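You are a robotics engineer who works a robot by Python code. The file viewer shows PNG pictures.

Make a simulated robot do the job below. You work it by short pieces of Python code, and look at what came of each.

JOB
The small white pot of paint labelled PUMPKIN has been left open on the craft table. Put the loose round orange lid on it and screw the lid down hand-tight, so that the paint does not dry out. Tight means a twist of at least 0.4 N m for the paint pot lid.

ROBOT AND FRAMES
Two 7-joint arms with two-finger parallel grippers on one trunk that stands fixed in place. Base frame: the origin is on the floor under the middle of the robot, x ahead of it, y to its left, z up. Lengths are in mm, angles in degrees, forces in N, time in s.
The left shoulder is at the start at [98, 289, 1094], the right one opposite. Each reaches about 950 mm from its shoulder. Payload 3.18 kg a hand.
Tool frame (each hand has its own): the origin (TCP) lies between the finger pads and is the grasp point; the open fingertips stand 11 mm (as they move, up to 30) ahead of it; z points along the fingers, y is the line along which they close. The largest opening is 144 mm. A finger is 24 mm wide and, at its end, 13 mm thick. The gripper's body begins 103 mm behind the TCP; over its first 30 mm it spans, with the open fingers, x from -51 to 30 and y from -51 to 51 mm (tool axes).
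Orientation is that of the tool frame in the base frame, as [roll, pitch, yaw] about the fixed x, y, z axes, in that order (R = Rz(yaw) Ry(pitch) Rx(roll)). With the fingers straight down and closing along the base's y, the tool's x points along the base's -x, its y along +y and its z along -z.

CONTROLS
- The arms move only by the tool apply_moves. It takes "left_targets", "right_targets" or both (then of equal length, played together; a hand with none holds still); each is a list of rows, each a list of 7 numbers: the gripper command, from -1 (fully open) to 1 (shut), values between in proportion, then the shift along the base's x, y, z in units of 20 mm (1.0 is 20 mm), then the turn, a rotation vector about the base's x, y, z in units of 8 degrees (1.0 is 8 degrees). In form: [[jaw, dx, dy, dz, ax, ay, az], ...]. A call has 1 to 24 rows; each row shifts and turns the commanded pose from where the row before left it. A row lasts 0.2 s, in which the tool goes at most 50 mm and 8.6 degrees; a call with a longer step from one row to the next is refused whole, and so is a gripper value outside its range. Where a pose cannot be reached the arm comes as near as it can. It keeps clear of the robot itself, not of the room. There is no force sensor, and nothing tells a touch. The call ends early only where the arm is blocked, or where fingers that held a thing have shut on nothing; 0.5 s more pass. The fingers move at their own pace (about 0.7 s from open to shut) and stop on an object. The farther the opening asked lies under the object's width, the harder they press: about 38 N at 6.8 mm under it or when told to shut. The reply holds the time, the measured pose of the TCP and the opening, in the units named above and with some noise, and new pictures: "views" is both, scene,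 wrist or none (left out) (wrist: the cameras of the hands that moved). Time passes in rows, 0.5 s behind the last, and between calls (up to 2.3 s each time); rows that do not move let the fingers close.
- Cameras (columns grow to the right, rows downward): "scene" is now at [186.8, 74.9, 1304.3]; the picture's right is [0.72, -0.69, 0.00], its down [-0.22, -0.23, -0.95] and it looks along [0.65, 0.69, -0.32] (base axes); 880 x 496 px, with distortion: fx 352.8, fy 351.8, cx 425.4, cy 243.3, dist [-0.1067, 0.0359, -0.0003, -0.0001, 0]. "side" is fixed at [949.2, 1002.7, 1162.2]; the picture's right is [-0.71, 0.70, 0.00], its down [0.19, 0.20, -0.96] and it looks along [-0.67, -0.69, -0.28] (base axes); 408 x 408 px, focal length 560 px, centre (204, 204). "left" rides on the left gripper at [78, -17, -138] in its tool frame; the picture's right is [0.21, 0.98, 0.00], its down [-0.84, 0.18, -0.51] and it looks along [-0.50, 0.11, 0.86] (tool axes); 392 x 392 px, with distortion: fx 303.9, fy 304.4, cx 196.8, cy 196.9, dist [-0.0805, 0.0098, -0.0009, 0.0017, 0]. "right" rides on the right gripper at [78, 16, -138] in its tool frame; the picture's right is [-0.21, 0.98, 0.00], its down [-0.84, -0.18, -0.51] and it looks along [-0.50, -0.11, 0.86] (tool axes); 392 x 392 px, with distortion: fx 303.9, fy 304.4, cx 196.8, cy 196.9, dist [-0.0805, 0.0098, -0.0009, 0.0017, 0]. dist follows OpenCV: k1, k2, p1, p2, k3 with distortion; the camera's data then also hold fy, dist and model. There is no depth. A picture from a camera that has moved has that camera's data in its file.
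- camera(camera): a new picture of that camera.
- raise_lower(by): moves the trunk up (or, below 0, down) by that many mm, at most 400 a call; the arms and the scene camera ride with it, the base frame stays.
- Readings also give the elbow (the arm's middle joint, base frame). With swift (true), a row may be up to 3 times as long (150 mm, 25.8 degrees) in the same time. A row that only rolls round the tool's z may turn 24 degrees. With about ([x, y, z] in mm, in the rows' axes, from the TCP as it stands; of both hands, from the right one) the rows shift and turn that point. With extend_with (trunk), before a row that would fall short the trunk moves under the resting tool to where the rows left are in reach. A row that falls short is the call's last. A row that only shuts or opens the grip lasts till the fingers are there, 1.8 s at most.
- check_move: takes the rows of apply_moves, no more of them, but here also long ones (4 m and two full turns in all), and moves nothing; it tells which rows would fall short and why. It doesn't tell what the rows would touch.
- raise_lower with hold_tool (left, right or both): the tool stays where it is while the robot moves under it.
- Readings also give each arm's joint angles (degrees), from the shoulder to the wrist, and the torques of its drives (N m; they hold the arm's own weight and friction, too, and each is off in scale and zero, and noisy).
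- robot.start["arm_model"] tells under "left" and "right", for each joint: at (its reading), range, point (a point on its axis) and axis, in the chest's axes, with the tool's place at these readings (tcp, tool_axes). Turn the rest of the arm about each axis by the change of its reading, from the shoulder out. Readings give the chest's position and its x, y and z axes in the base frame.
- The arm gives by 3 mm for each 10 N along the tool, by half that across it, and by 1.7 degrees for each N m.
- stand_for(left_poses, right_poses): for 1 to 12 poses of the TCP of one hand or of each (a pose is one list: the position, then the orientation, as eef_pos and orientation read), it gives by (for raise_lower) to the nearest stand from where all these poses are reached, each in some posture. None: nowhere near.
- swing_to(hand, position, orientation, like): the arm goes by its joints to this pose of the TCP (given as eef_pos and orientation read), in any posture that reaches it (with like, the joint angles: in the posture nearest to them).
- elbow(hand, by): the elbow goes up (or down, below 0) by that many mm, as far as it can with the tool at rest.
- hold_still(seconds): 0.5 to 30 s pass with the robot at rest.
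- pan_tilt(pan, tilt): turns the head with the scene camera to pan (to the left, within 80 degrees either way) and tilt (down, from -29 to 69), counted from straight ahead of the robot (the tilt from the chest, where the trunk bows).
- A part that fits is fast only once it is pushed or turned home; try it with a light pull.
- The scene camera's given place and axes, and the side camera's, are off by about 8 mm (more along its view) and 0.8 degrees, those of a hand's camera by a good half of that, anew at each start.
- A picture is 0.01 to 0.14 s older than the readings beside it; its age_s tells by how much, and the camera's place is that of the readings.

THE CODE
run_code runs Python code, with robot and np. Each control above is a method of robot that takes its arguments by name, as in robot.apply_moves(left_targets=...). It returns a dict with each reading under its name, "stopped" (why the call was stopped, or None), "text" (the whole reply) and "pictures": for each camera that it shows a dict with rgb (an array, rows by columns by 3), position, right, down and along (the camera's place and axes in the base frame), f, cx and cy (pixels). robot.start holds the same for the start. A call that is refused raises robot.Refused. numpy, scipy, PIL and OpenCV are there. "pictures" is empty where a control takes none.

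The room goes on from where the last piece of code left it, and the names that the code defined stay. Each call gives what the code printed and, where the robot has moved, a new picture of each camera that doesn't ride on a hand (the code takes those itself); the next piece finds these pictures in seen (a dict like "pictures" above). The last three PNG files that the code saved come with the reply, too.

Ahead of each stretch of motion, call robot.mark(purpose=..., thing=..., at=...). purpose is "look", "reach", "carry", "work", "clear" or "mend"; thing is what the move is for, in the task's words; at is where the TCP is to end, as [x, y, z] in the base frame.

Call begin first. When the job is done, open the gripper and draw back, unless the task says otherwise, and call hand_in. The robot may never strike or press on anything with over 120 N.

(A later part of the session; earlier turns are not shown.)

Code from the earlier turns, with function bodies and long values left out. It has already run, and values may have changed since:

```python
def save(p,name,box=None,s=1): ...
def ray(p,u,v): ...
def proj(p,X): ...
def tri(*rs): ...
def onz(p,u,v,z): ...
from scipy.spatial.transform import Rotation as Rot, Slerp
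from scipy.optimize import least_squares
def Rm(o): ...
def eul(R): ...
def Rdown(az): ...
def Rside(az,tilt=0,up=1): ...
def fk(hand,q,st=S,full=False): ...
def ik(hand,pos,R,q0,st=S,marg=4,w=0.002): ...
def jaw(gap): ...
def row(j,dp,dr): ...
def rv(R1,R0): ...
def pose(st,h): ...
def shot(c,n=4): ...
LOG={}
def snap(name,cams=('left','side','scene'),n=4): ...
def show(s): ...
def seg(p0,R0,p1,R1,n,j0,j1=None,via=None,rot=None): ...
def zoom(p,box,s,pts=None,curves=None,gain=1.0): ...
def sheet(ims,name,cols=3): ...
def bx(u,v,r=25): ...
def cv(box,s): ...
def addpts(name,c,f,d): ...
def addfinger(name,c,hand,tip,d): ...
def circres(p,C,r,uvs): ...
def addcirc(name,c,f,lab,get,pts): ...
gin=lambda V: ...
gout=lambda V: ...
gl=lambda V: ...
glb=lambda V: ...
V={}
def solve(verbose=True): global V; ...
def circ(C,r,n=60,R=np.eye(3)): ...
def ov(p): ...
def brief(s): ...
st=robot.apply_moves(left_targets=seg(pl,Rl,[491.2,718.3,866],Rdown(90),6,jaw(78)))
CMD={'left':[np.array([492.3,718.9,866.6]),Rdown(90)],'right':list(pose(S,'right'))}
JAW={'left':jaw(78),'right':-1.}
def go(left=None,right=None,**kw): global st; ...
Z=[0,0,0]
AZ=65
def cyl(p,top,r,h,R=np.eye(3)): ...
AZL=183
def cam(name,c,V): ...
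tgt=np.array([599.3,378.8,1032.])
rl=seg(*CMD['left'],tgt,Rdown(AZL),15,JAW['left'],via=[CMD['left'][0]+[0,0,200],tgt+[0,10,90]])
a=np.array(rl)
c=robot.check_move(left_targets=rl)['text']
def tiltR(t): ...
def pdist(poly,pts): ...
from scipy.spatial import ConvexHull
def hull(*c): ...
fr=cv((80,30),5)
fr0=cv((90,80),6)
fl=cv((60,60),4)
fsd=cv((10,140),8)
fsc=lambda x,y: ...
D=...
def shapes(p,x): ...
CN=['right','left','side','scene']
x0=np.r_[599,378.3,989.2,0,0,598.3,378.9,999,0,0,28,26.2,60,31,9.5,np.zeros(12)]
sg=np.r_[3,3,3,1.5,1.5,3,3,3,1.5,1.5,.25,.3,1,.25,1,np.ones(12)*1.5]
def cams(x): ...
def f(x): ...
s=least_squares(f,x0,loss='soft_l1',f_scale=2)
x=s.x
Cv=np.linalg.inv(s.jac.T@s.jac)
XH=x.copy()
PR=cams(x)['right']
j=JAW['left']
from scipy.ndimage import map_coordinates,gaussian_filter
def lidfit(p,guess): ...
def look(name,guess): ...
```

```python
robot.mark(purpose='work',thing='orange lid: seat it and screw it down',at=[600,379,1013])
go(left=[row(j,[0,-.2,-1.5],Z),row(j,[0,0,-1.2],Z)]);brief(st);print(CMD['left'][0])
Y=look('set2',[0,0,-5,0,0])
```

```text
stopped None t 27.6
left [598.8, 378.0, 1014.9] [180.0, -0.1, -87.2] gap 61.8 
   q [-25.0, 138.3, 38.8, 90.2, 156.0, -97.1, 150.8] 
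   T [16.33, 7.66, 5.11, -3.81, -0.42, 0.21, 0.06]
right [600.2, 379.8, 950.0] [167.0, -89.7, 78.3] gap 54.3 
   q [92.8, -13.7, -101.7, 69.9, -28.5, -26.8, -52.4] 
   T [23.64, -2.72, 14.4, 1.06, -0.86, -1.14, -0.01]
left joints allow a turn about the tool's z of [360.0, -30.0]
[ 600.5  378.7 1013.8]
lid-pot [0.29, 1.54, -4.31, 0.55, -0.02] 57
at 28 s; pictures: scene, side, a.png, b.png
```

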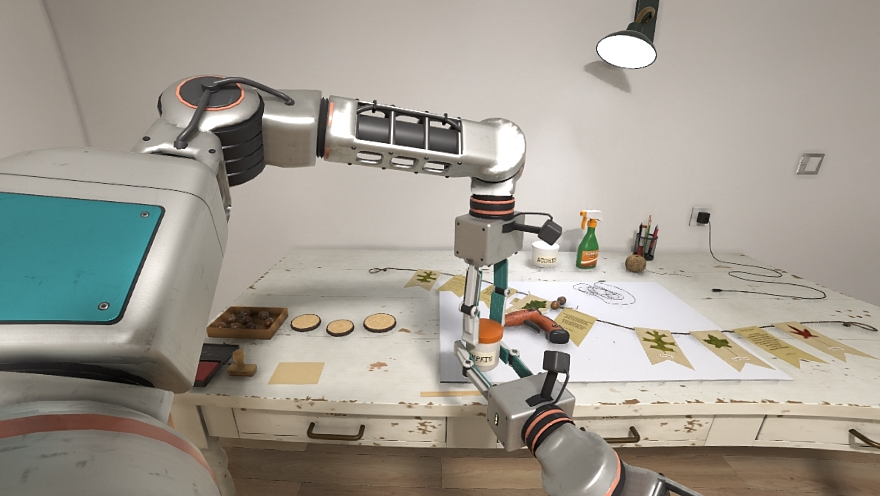

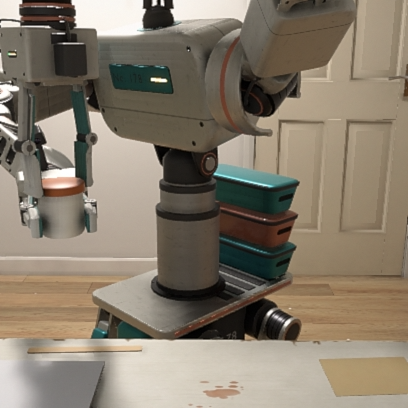

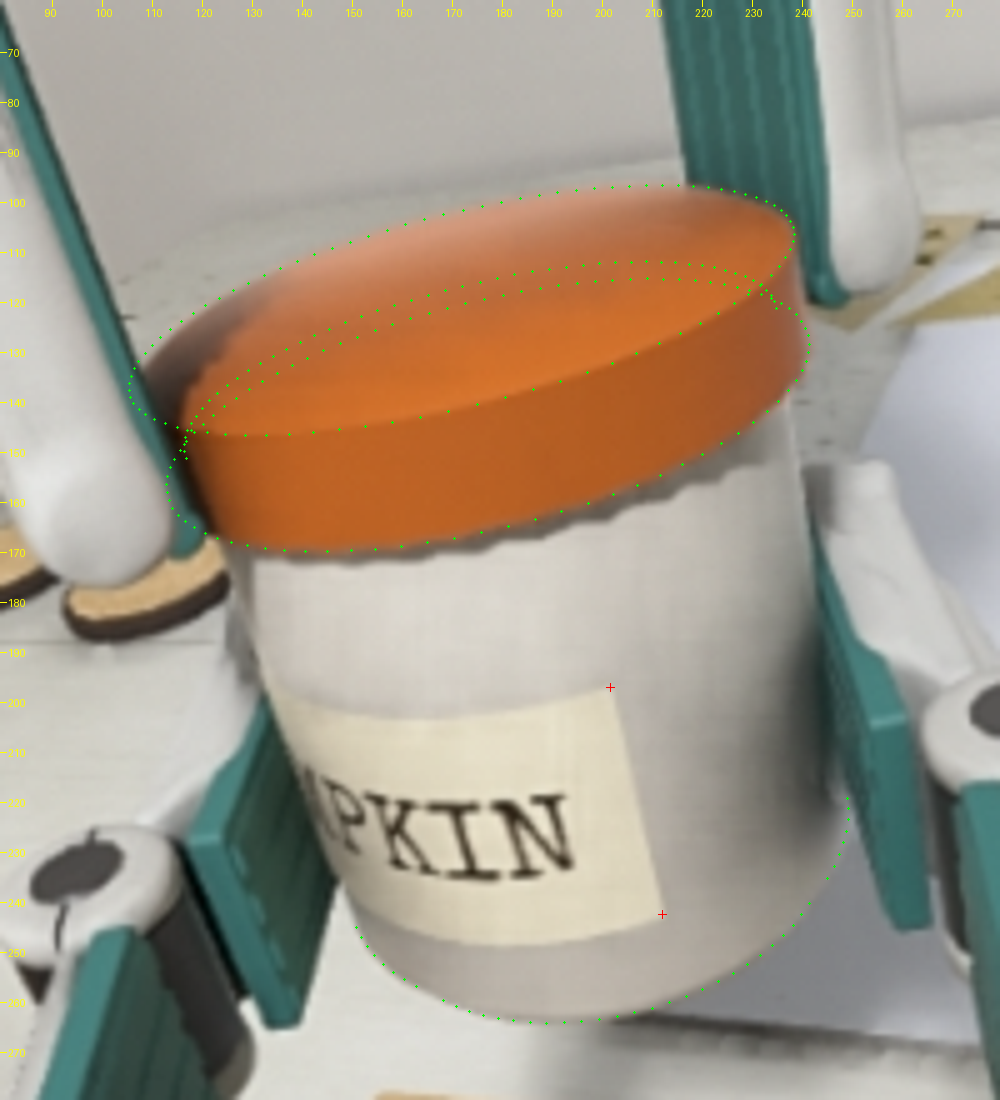

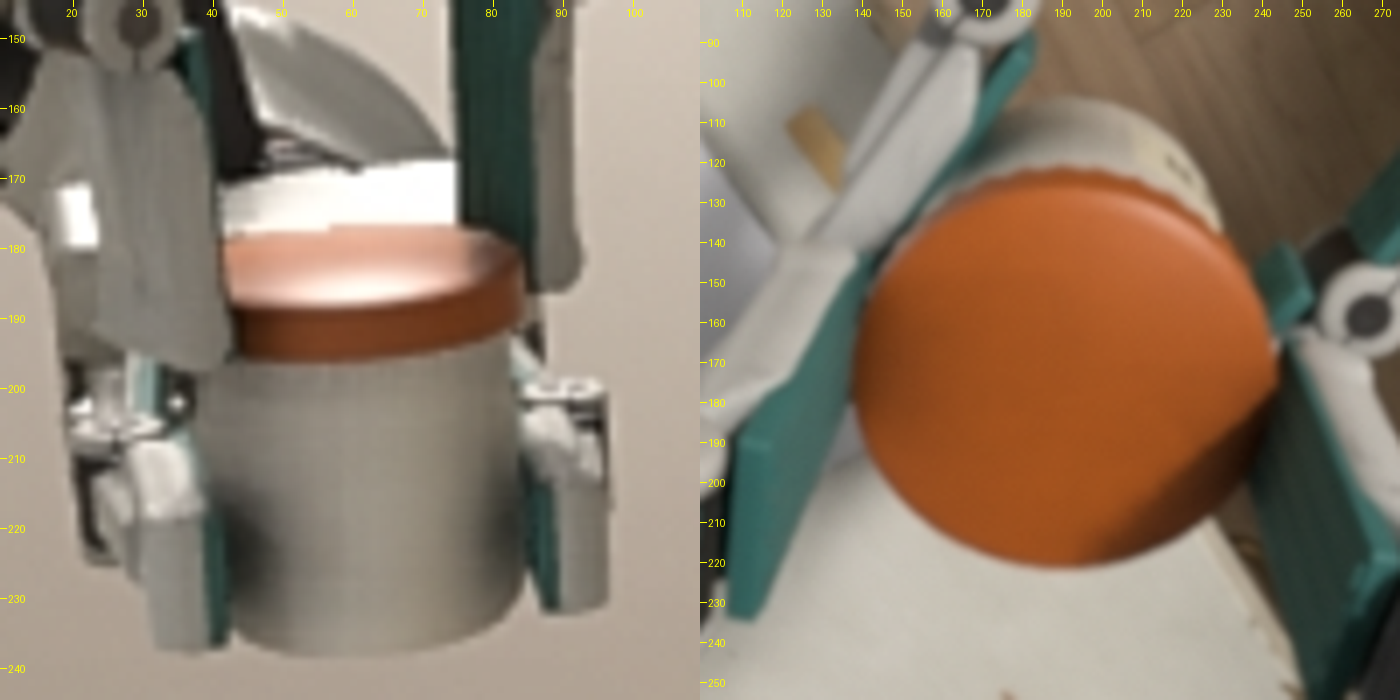

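```python
TURN=0;HIST=[]
def azof(R): return np.degrees(np.arctan2(R[1,1],R[0,1]))
def turn(steps,pitch=3.):
    global TURN
    go(left=[row(JAW['left'],[0,0,-pitch*a/360],[0,0,-a]) for a in steps]);TURN+=sum(steps)
    P0,R0=pose(st,'left');lag=rv(R0,CMD['left'][1])[2];ry=rv(pose(st,'right')[1],CMD['right'][1])
    HIST.append((TURN,st));print('turn',TURN,'lag',round(lag,2),'T7',st['left_joint torques'][6],'pos',P0,'gap',st['left_finger_gap'],'right rot',np.round(ry,2).tolist(),'RT',st['right_joint torques'])
try:
    turn([10,18,20,20,20,20,20,20,20,20,12])
    brief(st);Y=look('t200',[0,1,-6,0,0])
except robot.Refused as e: print('refused',e)
```

```text
turn 200 lag 0.2 T7 -0.03 pos [ 599.   378.7 1014.6] gap 61.8 right rot [-0.07, 0.07, -0.3] RT [25.01, -4.13, 14.93, 2.26, -0.98, -1.22, -0.09]
stopped None t 30.4
left [599.0, 378.7, 1014.6] [-179.9, -0.3, 73.2] gap 61.8 
   q [-49.8, 127.9, 78.2, 90.6, 149.4, -123.9, -25.5] 
   T [16.26, 4.69, 6.43, -1.35, -0.41, 0.17, -0.03]
right [600.3, 379.6, 950.5] [-162.4, -89.9, 47.1] gap 54.3 
   q [92.4, -13.8, -101.5, 69.9, -28.5, -27.5, -52.4] 
   T [25.01, -4.13, 14.93, 2.26, -0.98, -1.22, -0.09]
left joints allow a turn about the tool's z of [160.0, -230.0]
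lid-pot [0.96, 3.1, -7.2, 0.88, -0.2] 79
at 30 s; pictures: scene, side, a.png, b.png
```

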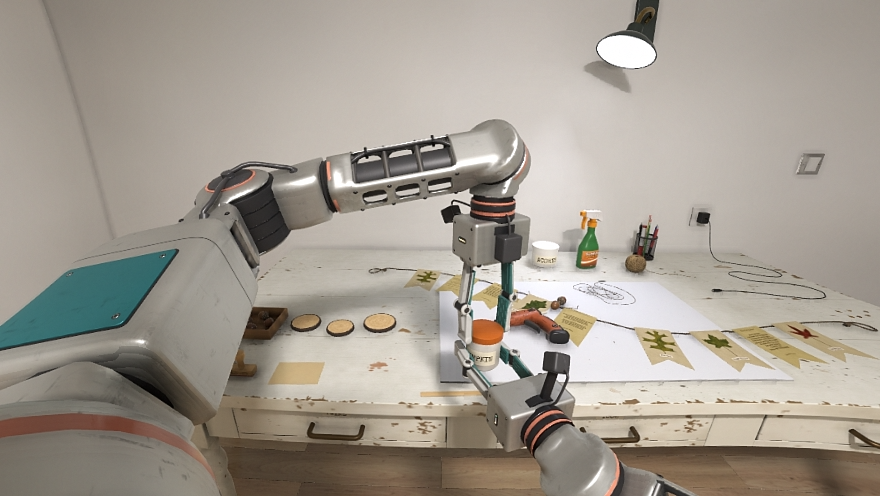

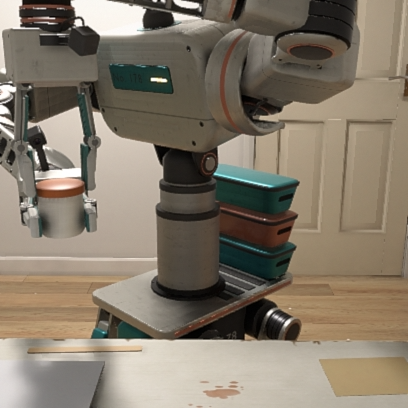

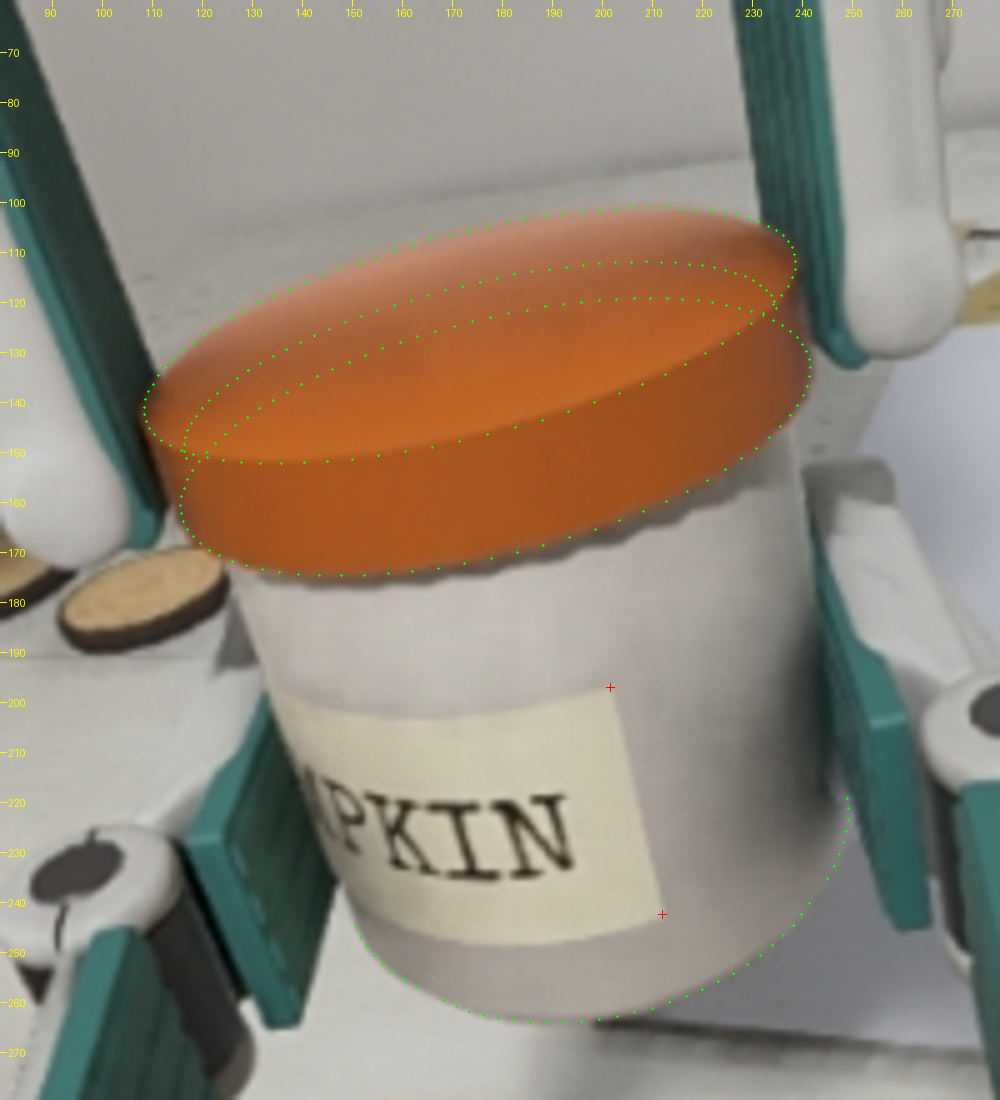

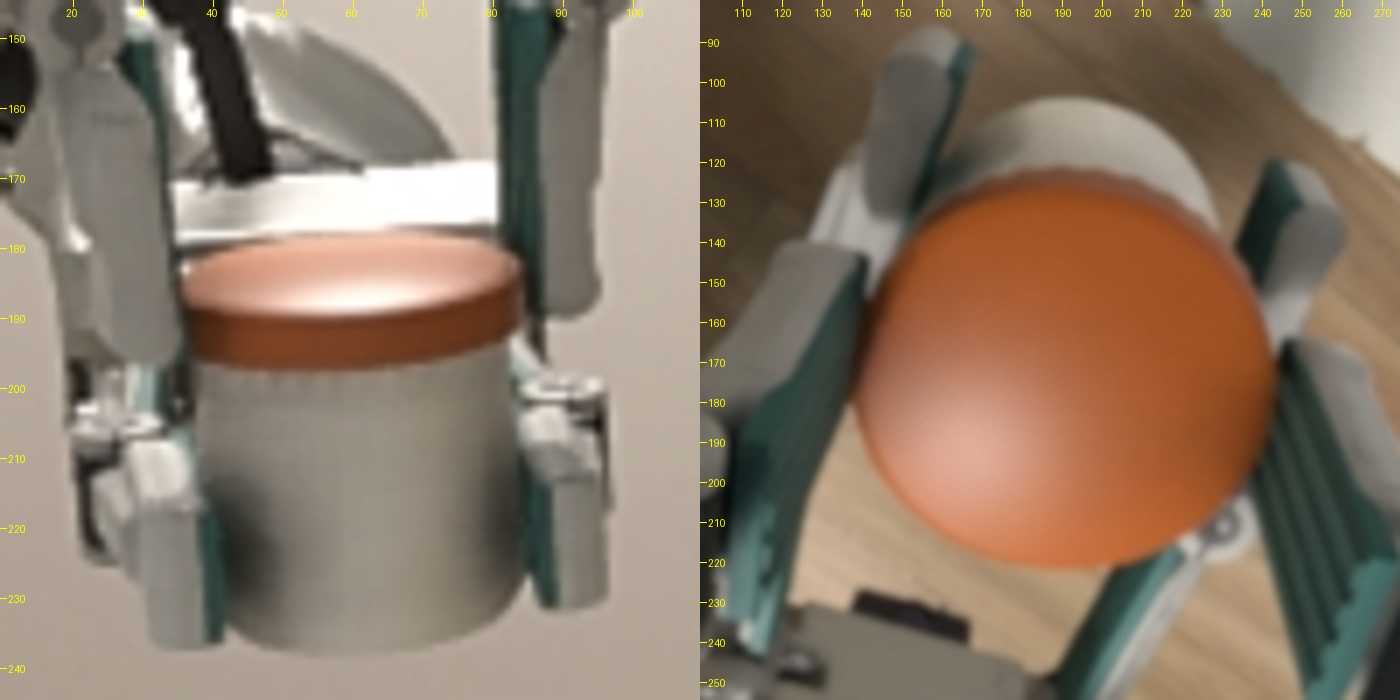

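```python
for steps in ([15,20,20,10],[12,12],[12,12],[10,10]):
    turn(steps)
    if st['stopped'] or abs(st['left_joint torques'][6]-.04)>.22: break
brief(st);Y=look('t2',[0,1,-7,0,0])
```

```text
turn 265 lag 1.7 T7 -0.62 pos [ 600.4  378.6 1012.3] gap 61.8 right rot [-0.2, -0.03, -1.2] RT [24.21, -2.83, 14.11, 0.87, -0.95, -0.87, 0.0]
stopped None t 31.6
left [600.4, 378.6, 1012.3] [-179.8, 0.0, 9.7] gap 61.8 
   q [-49.7, 127.7, 78.4, 90.6, 149.4, -124.0, -89.1] 
   T [17.13, 4.46, 6.87, -0.76, -0.22, -0.49, -0.62]
right [600.1, 379.7, 948.2] [145.6, -89.8, 98.2] gap 54.3 
   q [93.1, -14.1, -102.2, 70.4, -25.8, -29.5, -53.2] 
   T [24.21, -2.83, 14.11, 0.87, -0.95, -0.87, 0.0]
left joints allow a turn about the tool's z of [90.0, -290.0]
lid-pot [0.68, 0.35, -6.87, -0.01, -0.66] 37
at 32 s; pictures: scene, side, a.png, b.png
```

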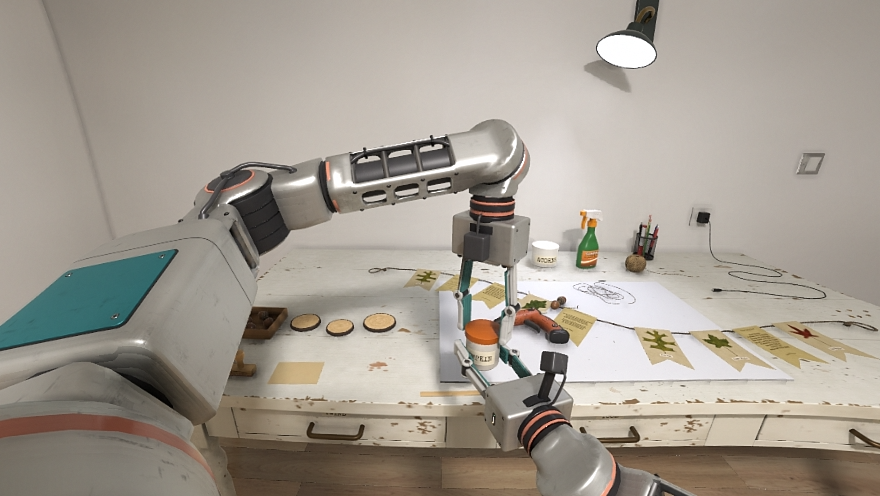

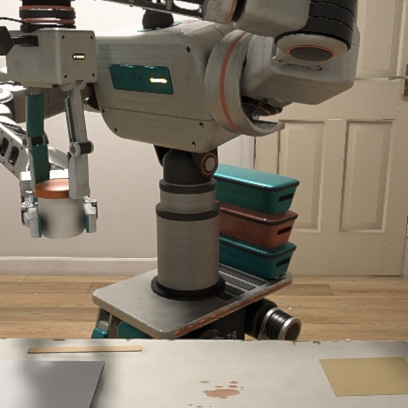

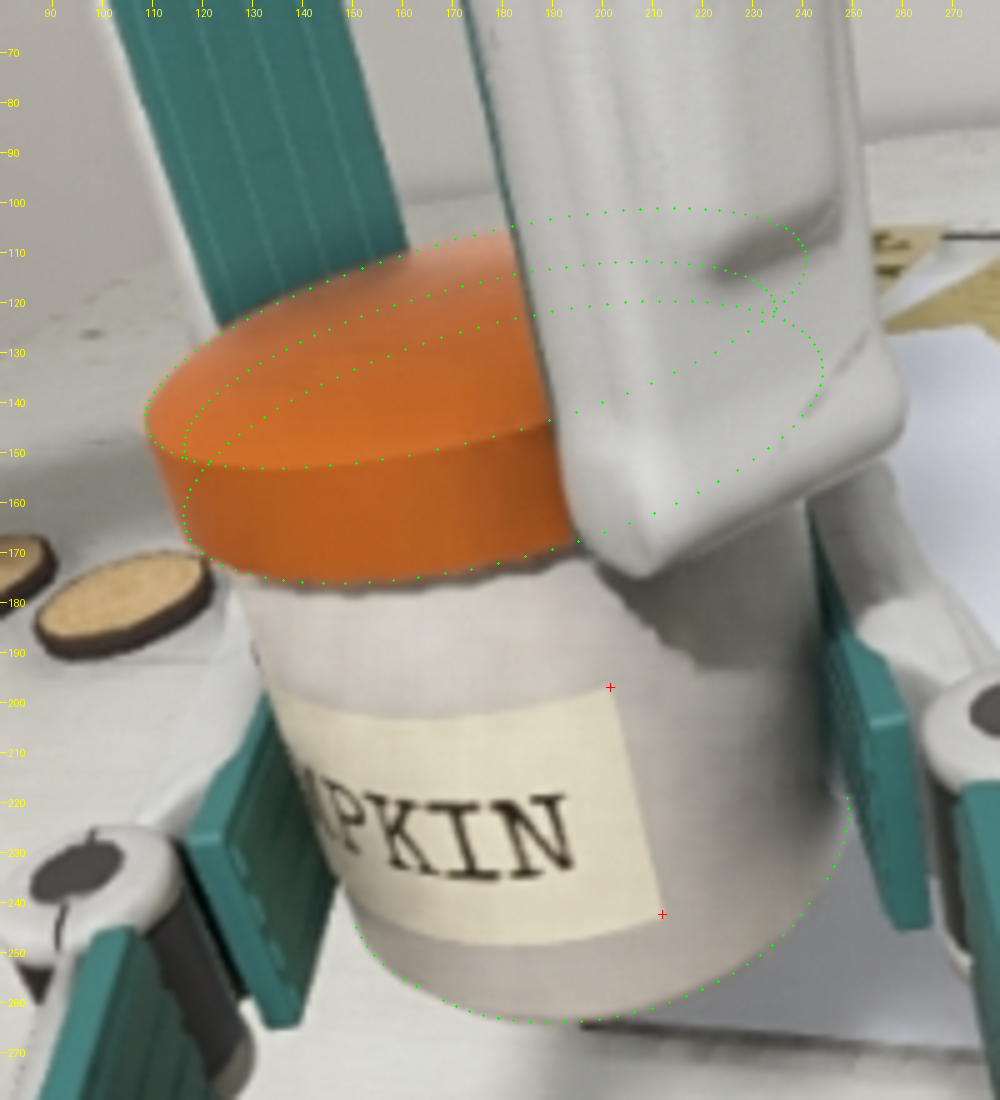

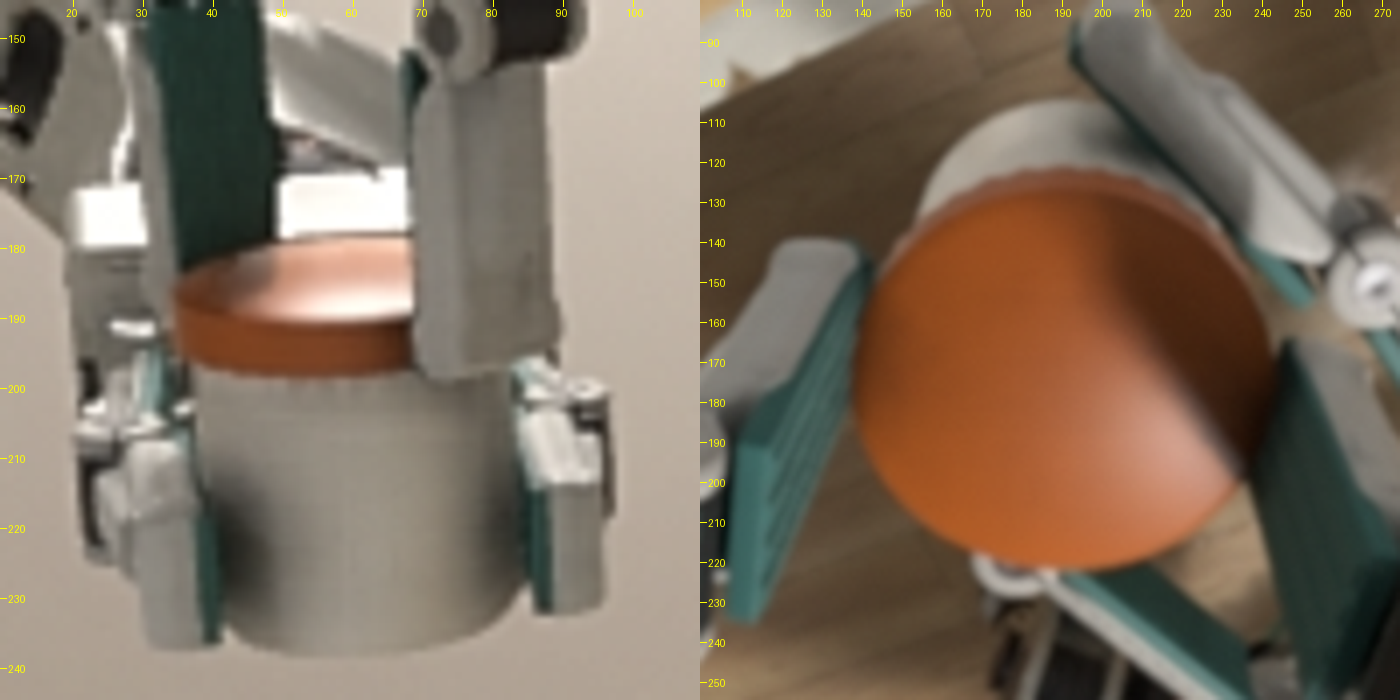

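```python
st=robot.hold_still(seconds=0.5);brief(st)
print('lag',rv(pose(st,'left')[1],CMD['left'][1]),'right',rv(pose(st,'right')[1],CMD['right'][1]))
L=snap('t3',cams=('left','right'))
sheet([zoom(LOG[n]['left'],(140,110,245,160),10) for n in('set2','t200','t2','t3')],'a.png',1)
```

```text
stopped None t 32.1
left [600.3, 378.8, 1012.8] [-180.0, -0.1, 9.4] gap 61.8 
   q [-49.7, 127.7, 78.5, 90.6, 149.4, -123.9, -89.4] 
   T [17.6, 4.59, 6.95, -0.82, -0.33, -0.53, -0.65]
right [600.0, 379.8, 948.7] [133.9, -89.8, 109.8] gap 54.3 
   q [93.2, -14.1, -102.2, 70.4, -25.8, -29.4, -53.2] 
   T [23.69, -2.29, 13.63, 0.68, -0.85, -0.77, 0.03]
lag [ 0.  -0.1  1.4] right [-0.2 -0.1 -1.3]
at 32 s; pictures: scene, side, a.png
```

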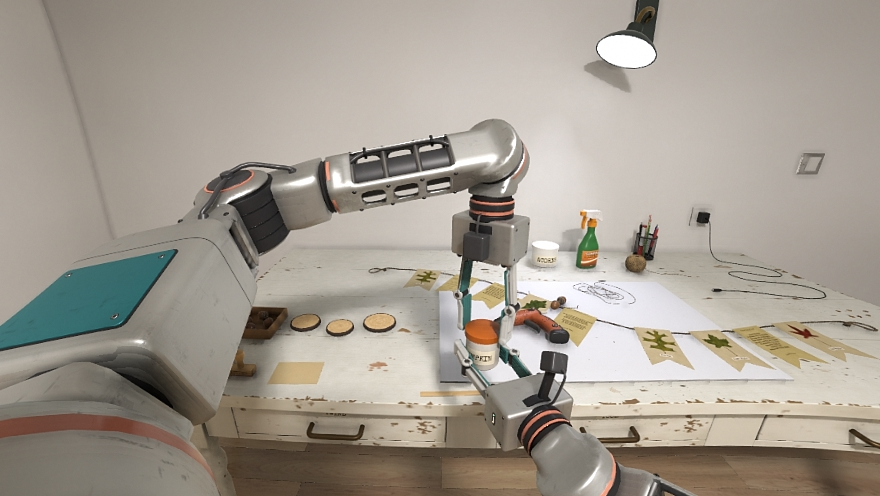

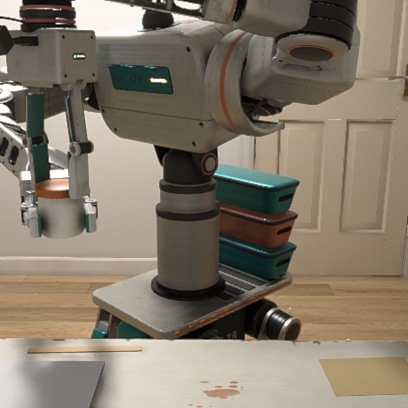

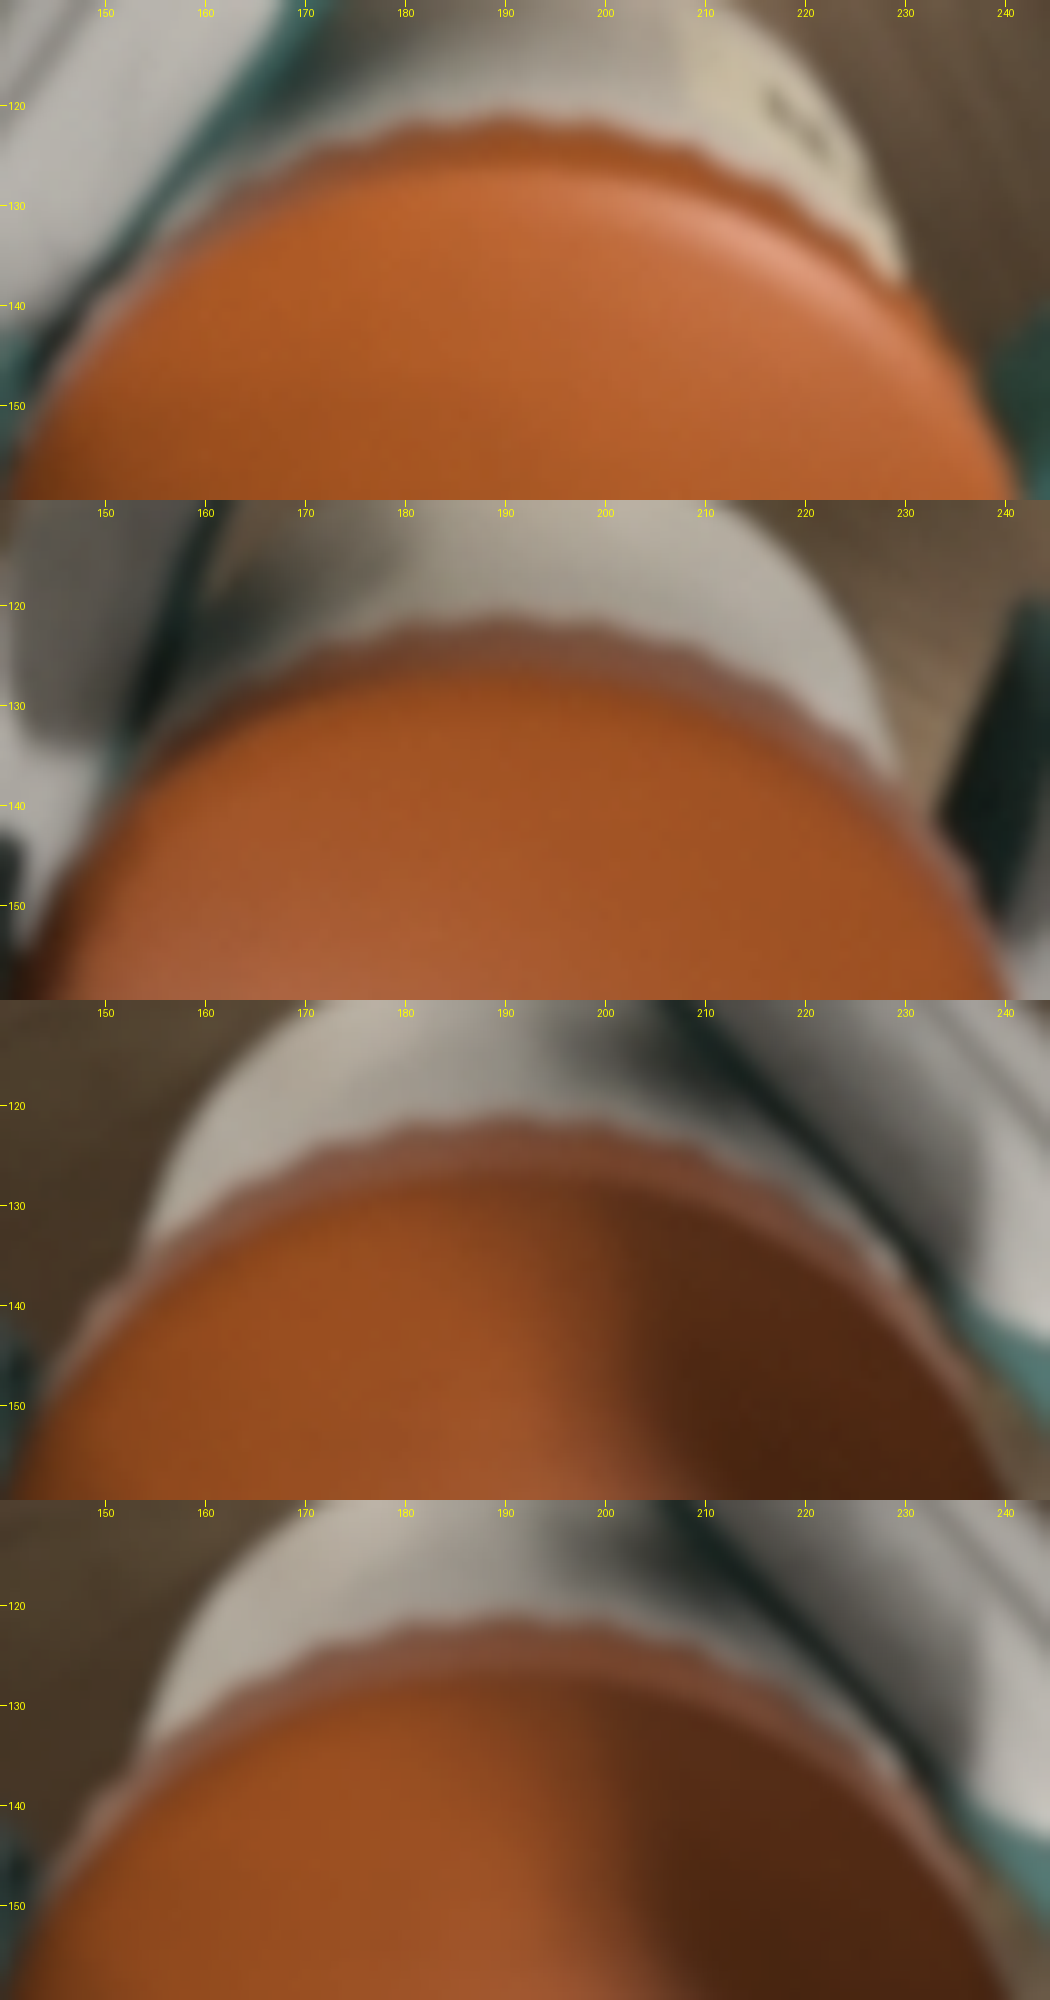

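```python
robot.mark(purpose='work',thing='orange lid: light pull to check that it holds',at=[600,379,1018])
go(left=[row(j,[0,0,3.5],Z),row(j,[0,0,3.5],Z)]);brief(st);print(CMD['left'][0])
Y=look('pull',[0,1,-7,0,0])
```

```text
stopped None t 33.0
left [600.1, 379.4, 1016.9] [-179.9, -0.2, 9.3] gap 61.8 
   q [-49.2, 127.8, 78.2, 90.5, 149.8, -124.2, -89.4] 
   T [22.4, 5.64, 9.51, -1.04, 0.25, -0.49, -0.65]
right [601.2, 381.4, 951.4] [58.1, -90.0, -174.5] gap 54.3 
   q [93.3, -14.1, -102.0, 70.6, -25.7, -29.6, -53.2] 
   T [19.8, 0.21, 9.45, 0.15, -0.03, 0.1, 0.01]
left joints allow a turn about the tool's z of [90.0, -290.0]
[ 600.5  378.7 1018.6]
lid-pot [0.71, 0.34, -6.79, -0.21, -0.6] 39
at 33 s; pictures: scene, side, a.png, b.png
```

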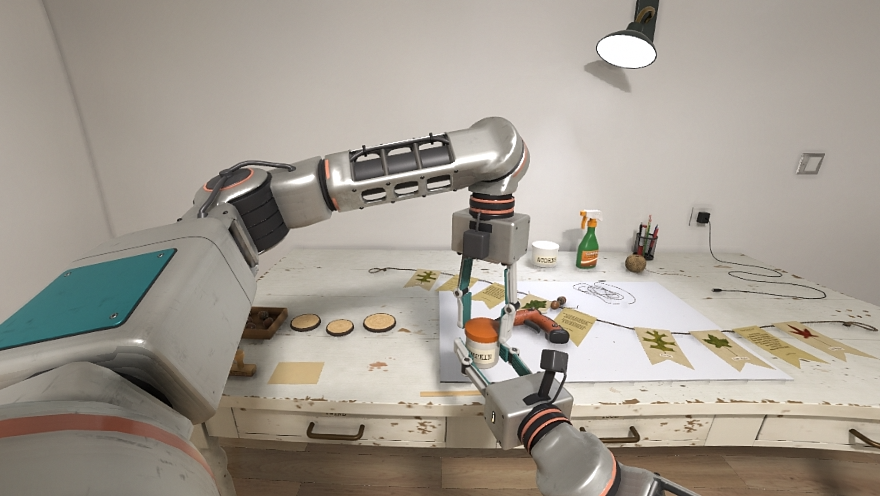

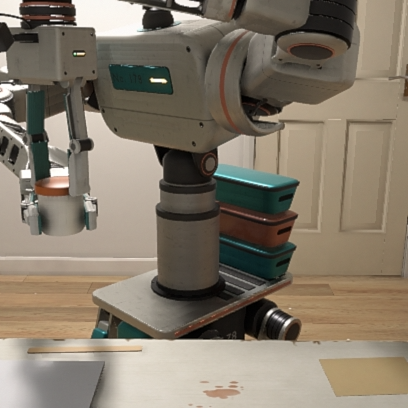

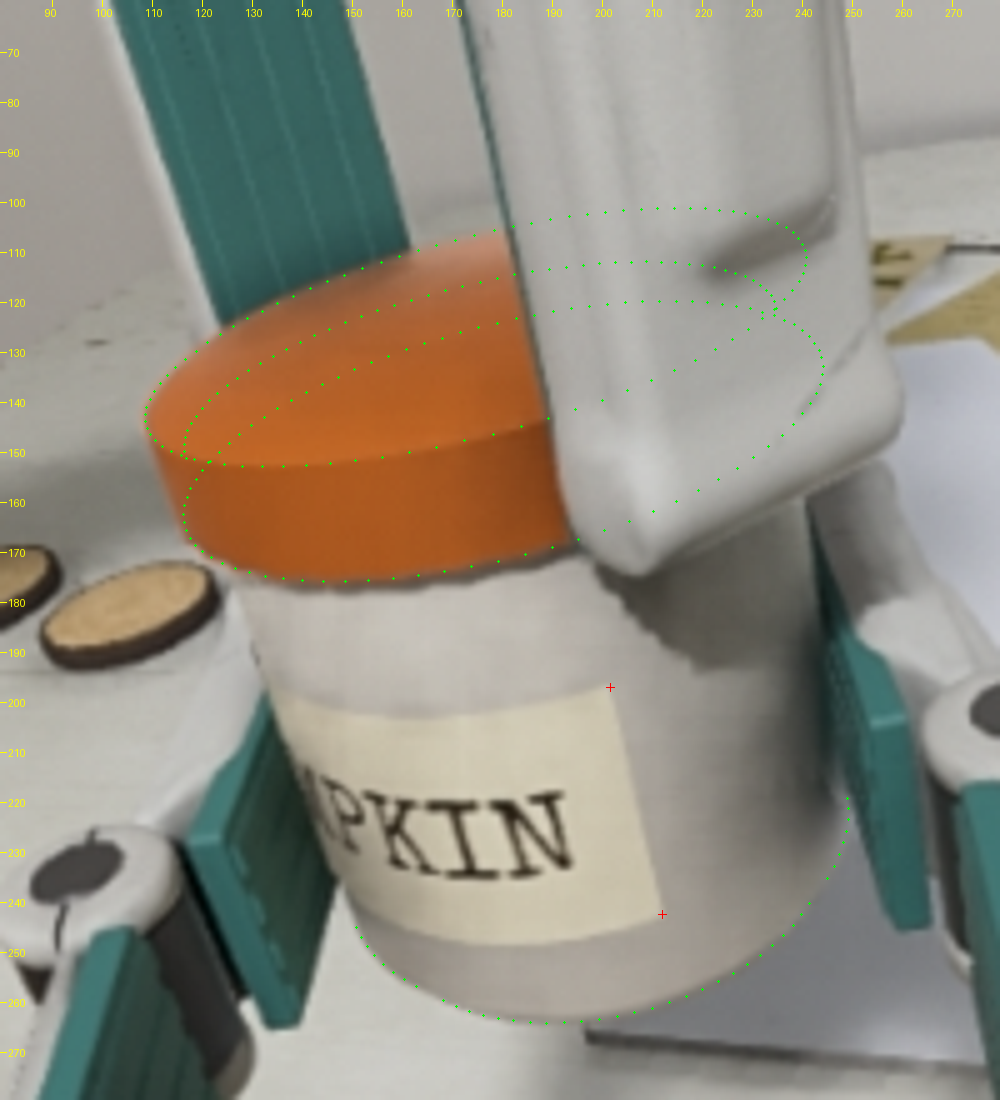

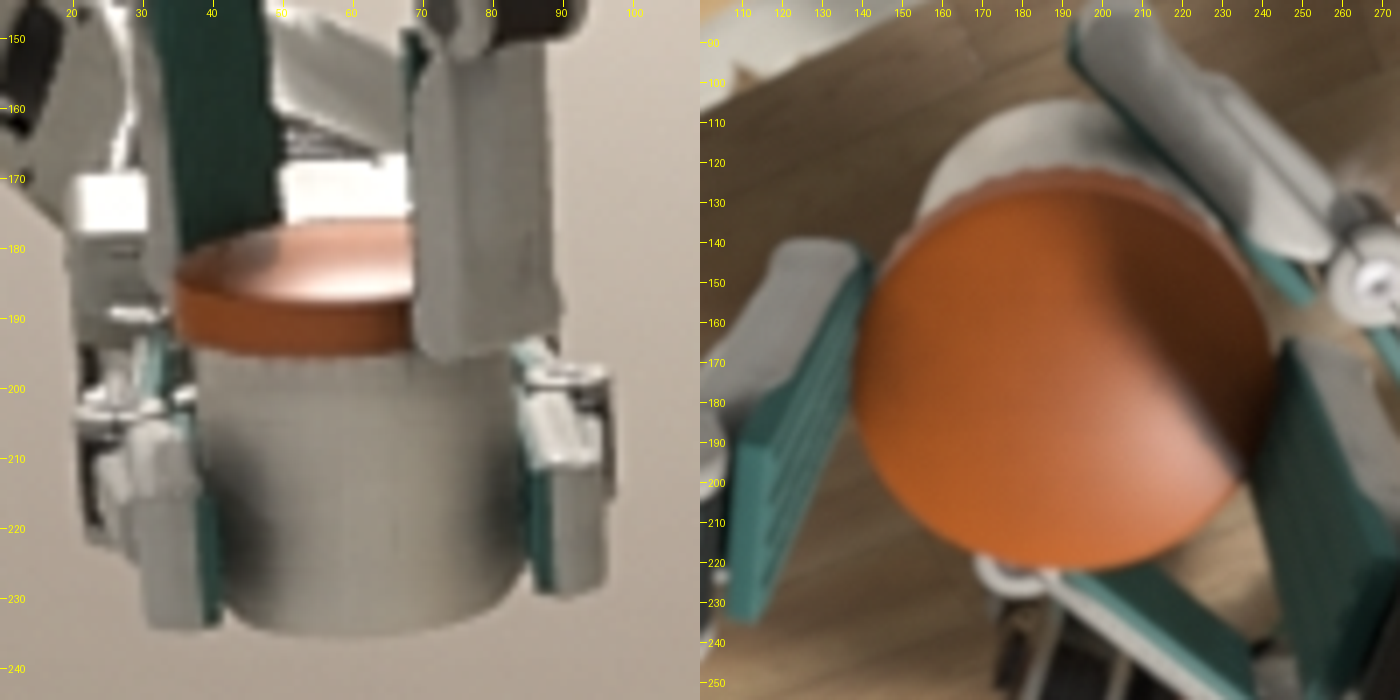

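```python
c4=V['c1']+V['c3']-V['c2'];print('card corner',c4,np.linalg.norm(c4-V['pot'][:2]))
tgt=np.array([494.,717.,882.]); a=np.array([np.cos(np.radians(AZ)),np.sin(np.radians(AZ)),0])
if np.linalg.norm(c4-tgt[:2])<30:
    d=V['pot'][:2]-c4; tgt[:2]=c4+d/np.linalg.norm(d)*31
print(tgt)
p0,R0=CMD['left'];R1=Rot.from_rotvec(np.radians([0,0,27.5])).as_matrix()@R0
pre=tgt+[0,0,6]
rl=[row(j,Z,Z)]*3+seg(p0,R0,pre,R1,18,j,via=[p0+a*150+[0,0,25],pre+[0,0,130]])+[row(j,[0,0,-4],Z),row(j,[0,0,-2],Z)]
g=jaw(110)
rr=[row(jaw(70),Z,Z),row(g,Z,Z),row(g,Z,Z)]+seg(*CMD['right'],CMD['right'][0]-a*130,CMD['right'][1],9,g)
rr+=[row(g,Z,Z)]*(len(rl)-len(rr))
rel=20*(np.cumsum(np.array(rl)[:,1:4],0)-np.cumsum(np.array(rr)[:,1:4],0))@Rside(AZ);print(rel[:9])
c=robot.check_move(left_targets=rl,right_targets=rr)['text'];print(c)
if c.startswith('every row') and np.linalg.norm(tgt[:2]-V['pot'][:2])<25:
    robot.mark(purpose='carry',thing='closed pot of paint, back to its place',at=list(tgt))
    go(left=rl,right=rr);brief(st);print(CMD['left'][0])
    L=snap('back')
    sheet([zoom(LOG['prepot']['side'],(270,300,390,408),6),zoom(L['side'],(270,300,390,408),6)],'a.png')
    sheet([zoom(LOG['prepot']['scene'],(300,315,360,375),11),zoom(L['scene'],(300,315,360,375),11)],'b.png')
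    zoom(L['left'],(60,40,320,300),4).save('c.png')
```

```text
card corner [480.9 722.2] 11.79897620761149
[509.9 711.2 882. ]
[[  0.    0.    0. ]
 [  0.    0.    0. ]
 [  0.    0.    0. ]
 [  1.7  -0.4  18.5]
 [  3.9  -2.2  45.9]
 [  6.   -6.5  80.9]
 [  7.7 -14.2 121.5]
 [  8.6 -26.1 165.1]
 [  7.9 -42.4 209. ]]
every row is in reach
stopped None t 38.3
left [509.3, 711.1, 882.2] [-179.9, -0.4, 35.5] gap 61.8 
   q [-49.1, 98.8, 63.4, 76.1, 129.9, -111.7, -114.2] 
   T [12.14, 10.82, 7.58, -0.03, 0.04, 0.27, 0.03]
right [545.3, 260.9, 951.1] [61.0, -89.8, -176.0] gap 109.4 
   q [94.1, 5.5, -104.1, 101.6, -19.7, -41.5, -57.4] 
   T [19.82, -0.65, 12.36, 1.61, -0.71, -0.43, -0.04]
left joints allow a turn about the tool's z of [60.0, -290.0]
right joints allow a turn about the tool's z of [180.0, -80.0]
[509.9 711.2 882. ]
at 38 s; pictures: scene, side, a.png, b.png, c.png
```

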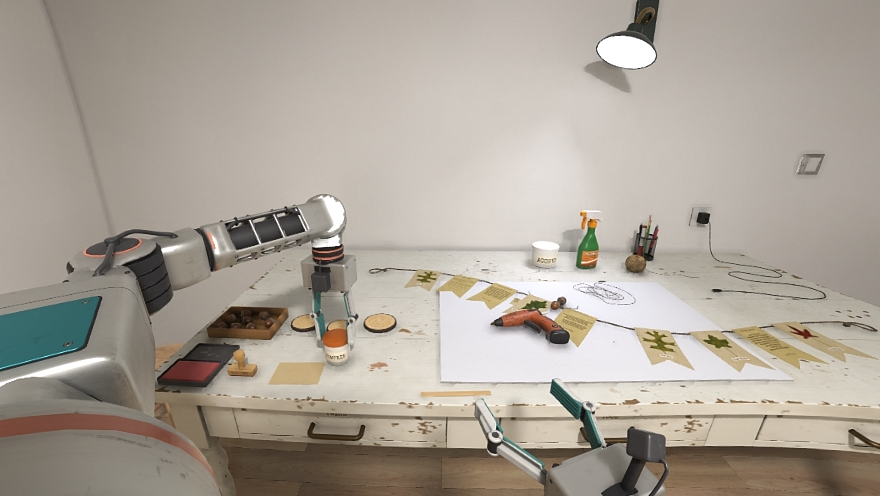

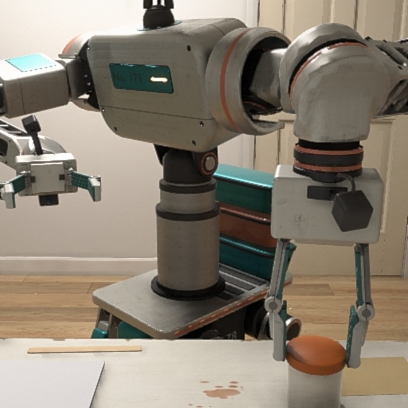

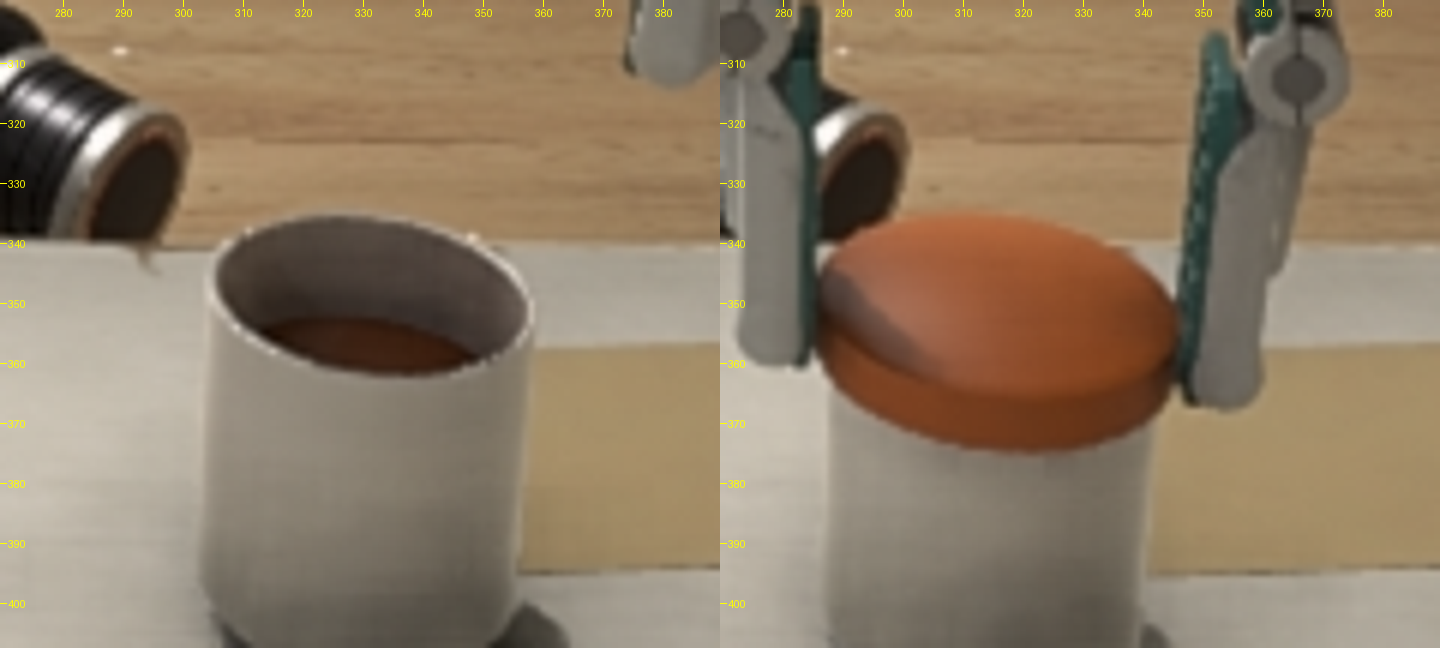

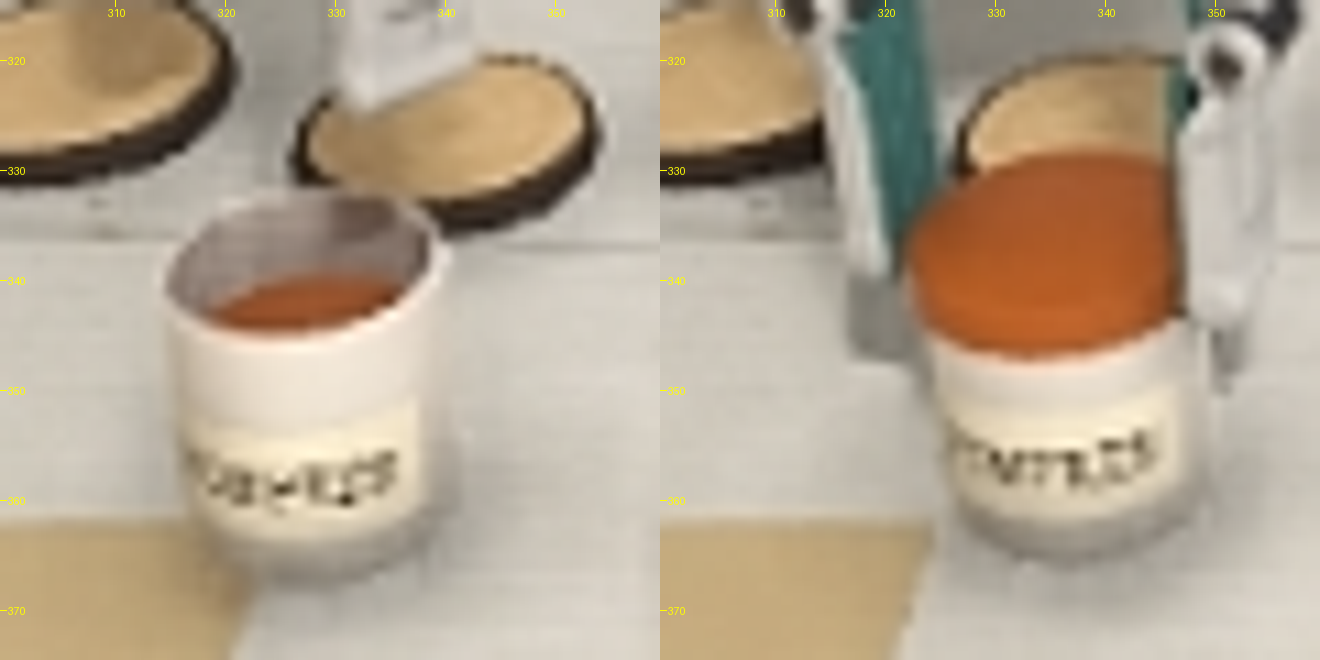

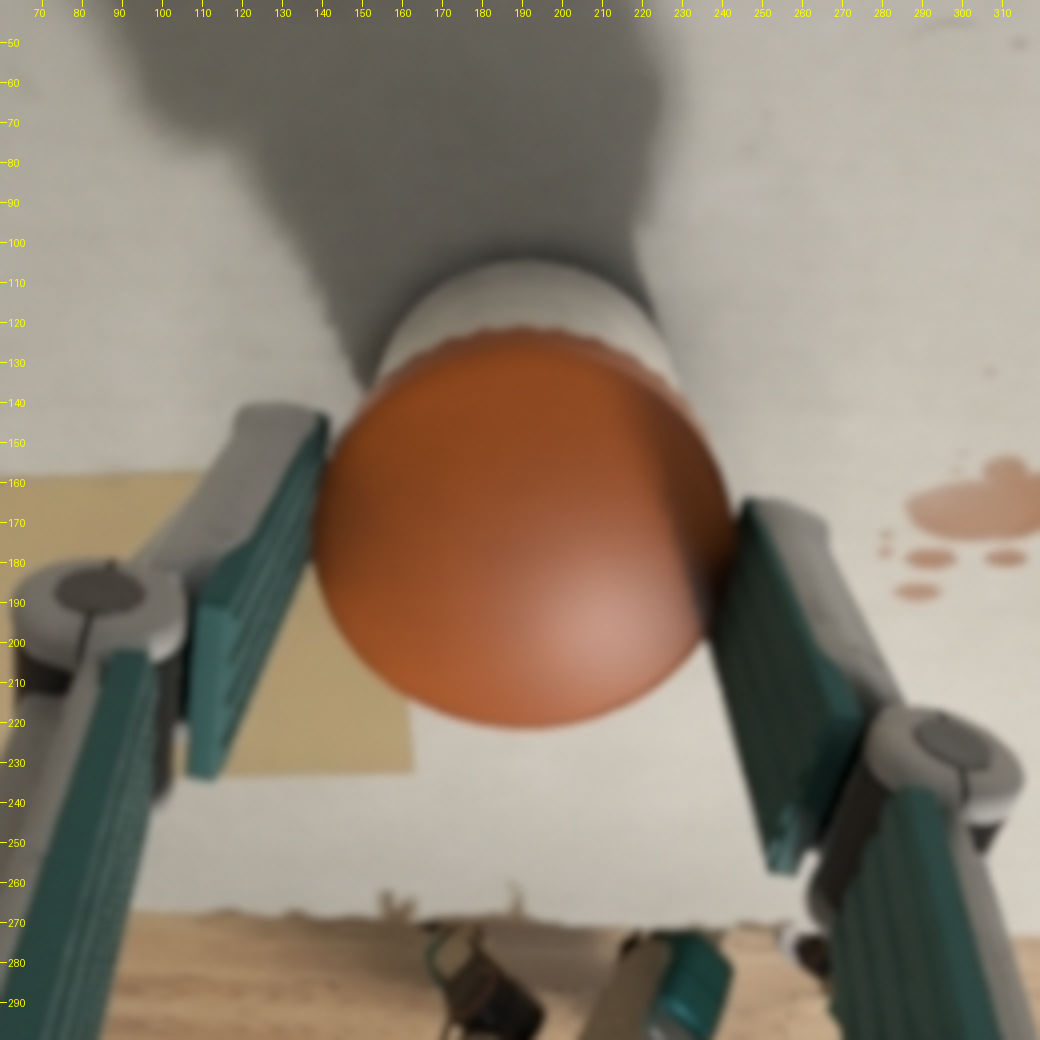

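```python
g6=lambda x,y:cv((270,300),6)(x-720,y); g11=lambda x,y:cv((300,315),11)(x-660,y)
ps,pc=cam('back','side',V),cam('back','scene',V)
s=least_squares(lambda C:np.r_[circres(ps,C,30.9,[g6(*q) for q in[(965,213),(1181,330),(1030,396),(819,285)]]),circres(pc,C,30.9,[g11(*q) for q in[(1090,148),(909,250)]]),circres(pc,C-[0,0,10],30.9,[g11(1030,357)]),(C[:2]-st['left_eef_pos'][:2])/2],[509,711,862.])
gap=s.x[2]-(V['pot'][2]+3.2);print(s.x,'above table by',gap)
if gap<2:
    p0,R0=CMD['left'];end=p0+[-50,-60,150]
    robot.mark(purpose='clear',thing='closed pot of paint',at=list(end))
    g=jaw(100)
    rl=([row(j,[0,0,-gap],Z)] if gap>.7 else [])+[row(jaw(72),Z,Z),row(g,Z,Z),row(g,Z,Z)]+seg(p0,R0,end,R0,8,g,via=[p0+[0,0,110]])
    print(robot.check_move(left_targets=rl)['text'])
    go(left=rl);brief(st)
    L=snap('end')
    sheet([zoom(LOG['back']['side'],(270,300,390,408),6),zoom(L['side'],(270,300,390,408),6)],'a.png')
    sheet([zoom(LOG['prepot']['scene'],(140,200,680,420),2),zoom(L['scene'],(140,200,680,420),2)],'b.png',1)
    zoom(L['left'],(0,0,392,392),2).save('c.png')
```

```text
[509.8 711.3 862. ] above table by -0.1532985220626415
every row is in reach
stopped None t 41.8
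left [459.2, 650.7, 1031.3] [-179.9, -0.3, 35.4] gap 99.7 
   q [-22.1, 96.8, 59.5, 88.8, 157.9, -150.8, -77.0] 
   T [10.74, 17.69, 7.23, -0.19, -0.06, 0.0, 0.11]
right [545.5, 260.7, 950.8] [56.8, -89.8, -171.9] gap 109.4 
   q [94.1, 5.5, -104.1, 101.6, -19.7, -41.4, -57.4] 
   T [21.02, -1.17, 12.27, 1.94, -0.56, -0.53, -0.1]
left joints allow a turn about the tool's z of [100.0, -300.0]
at 42 s; pictures: scene, side, a.png, b.png, c.png
```

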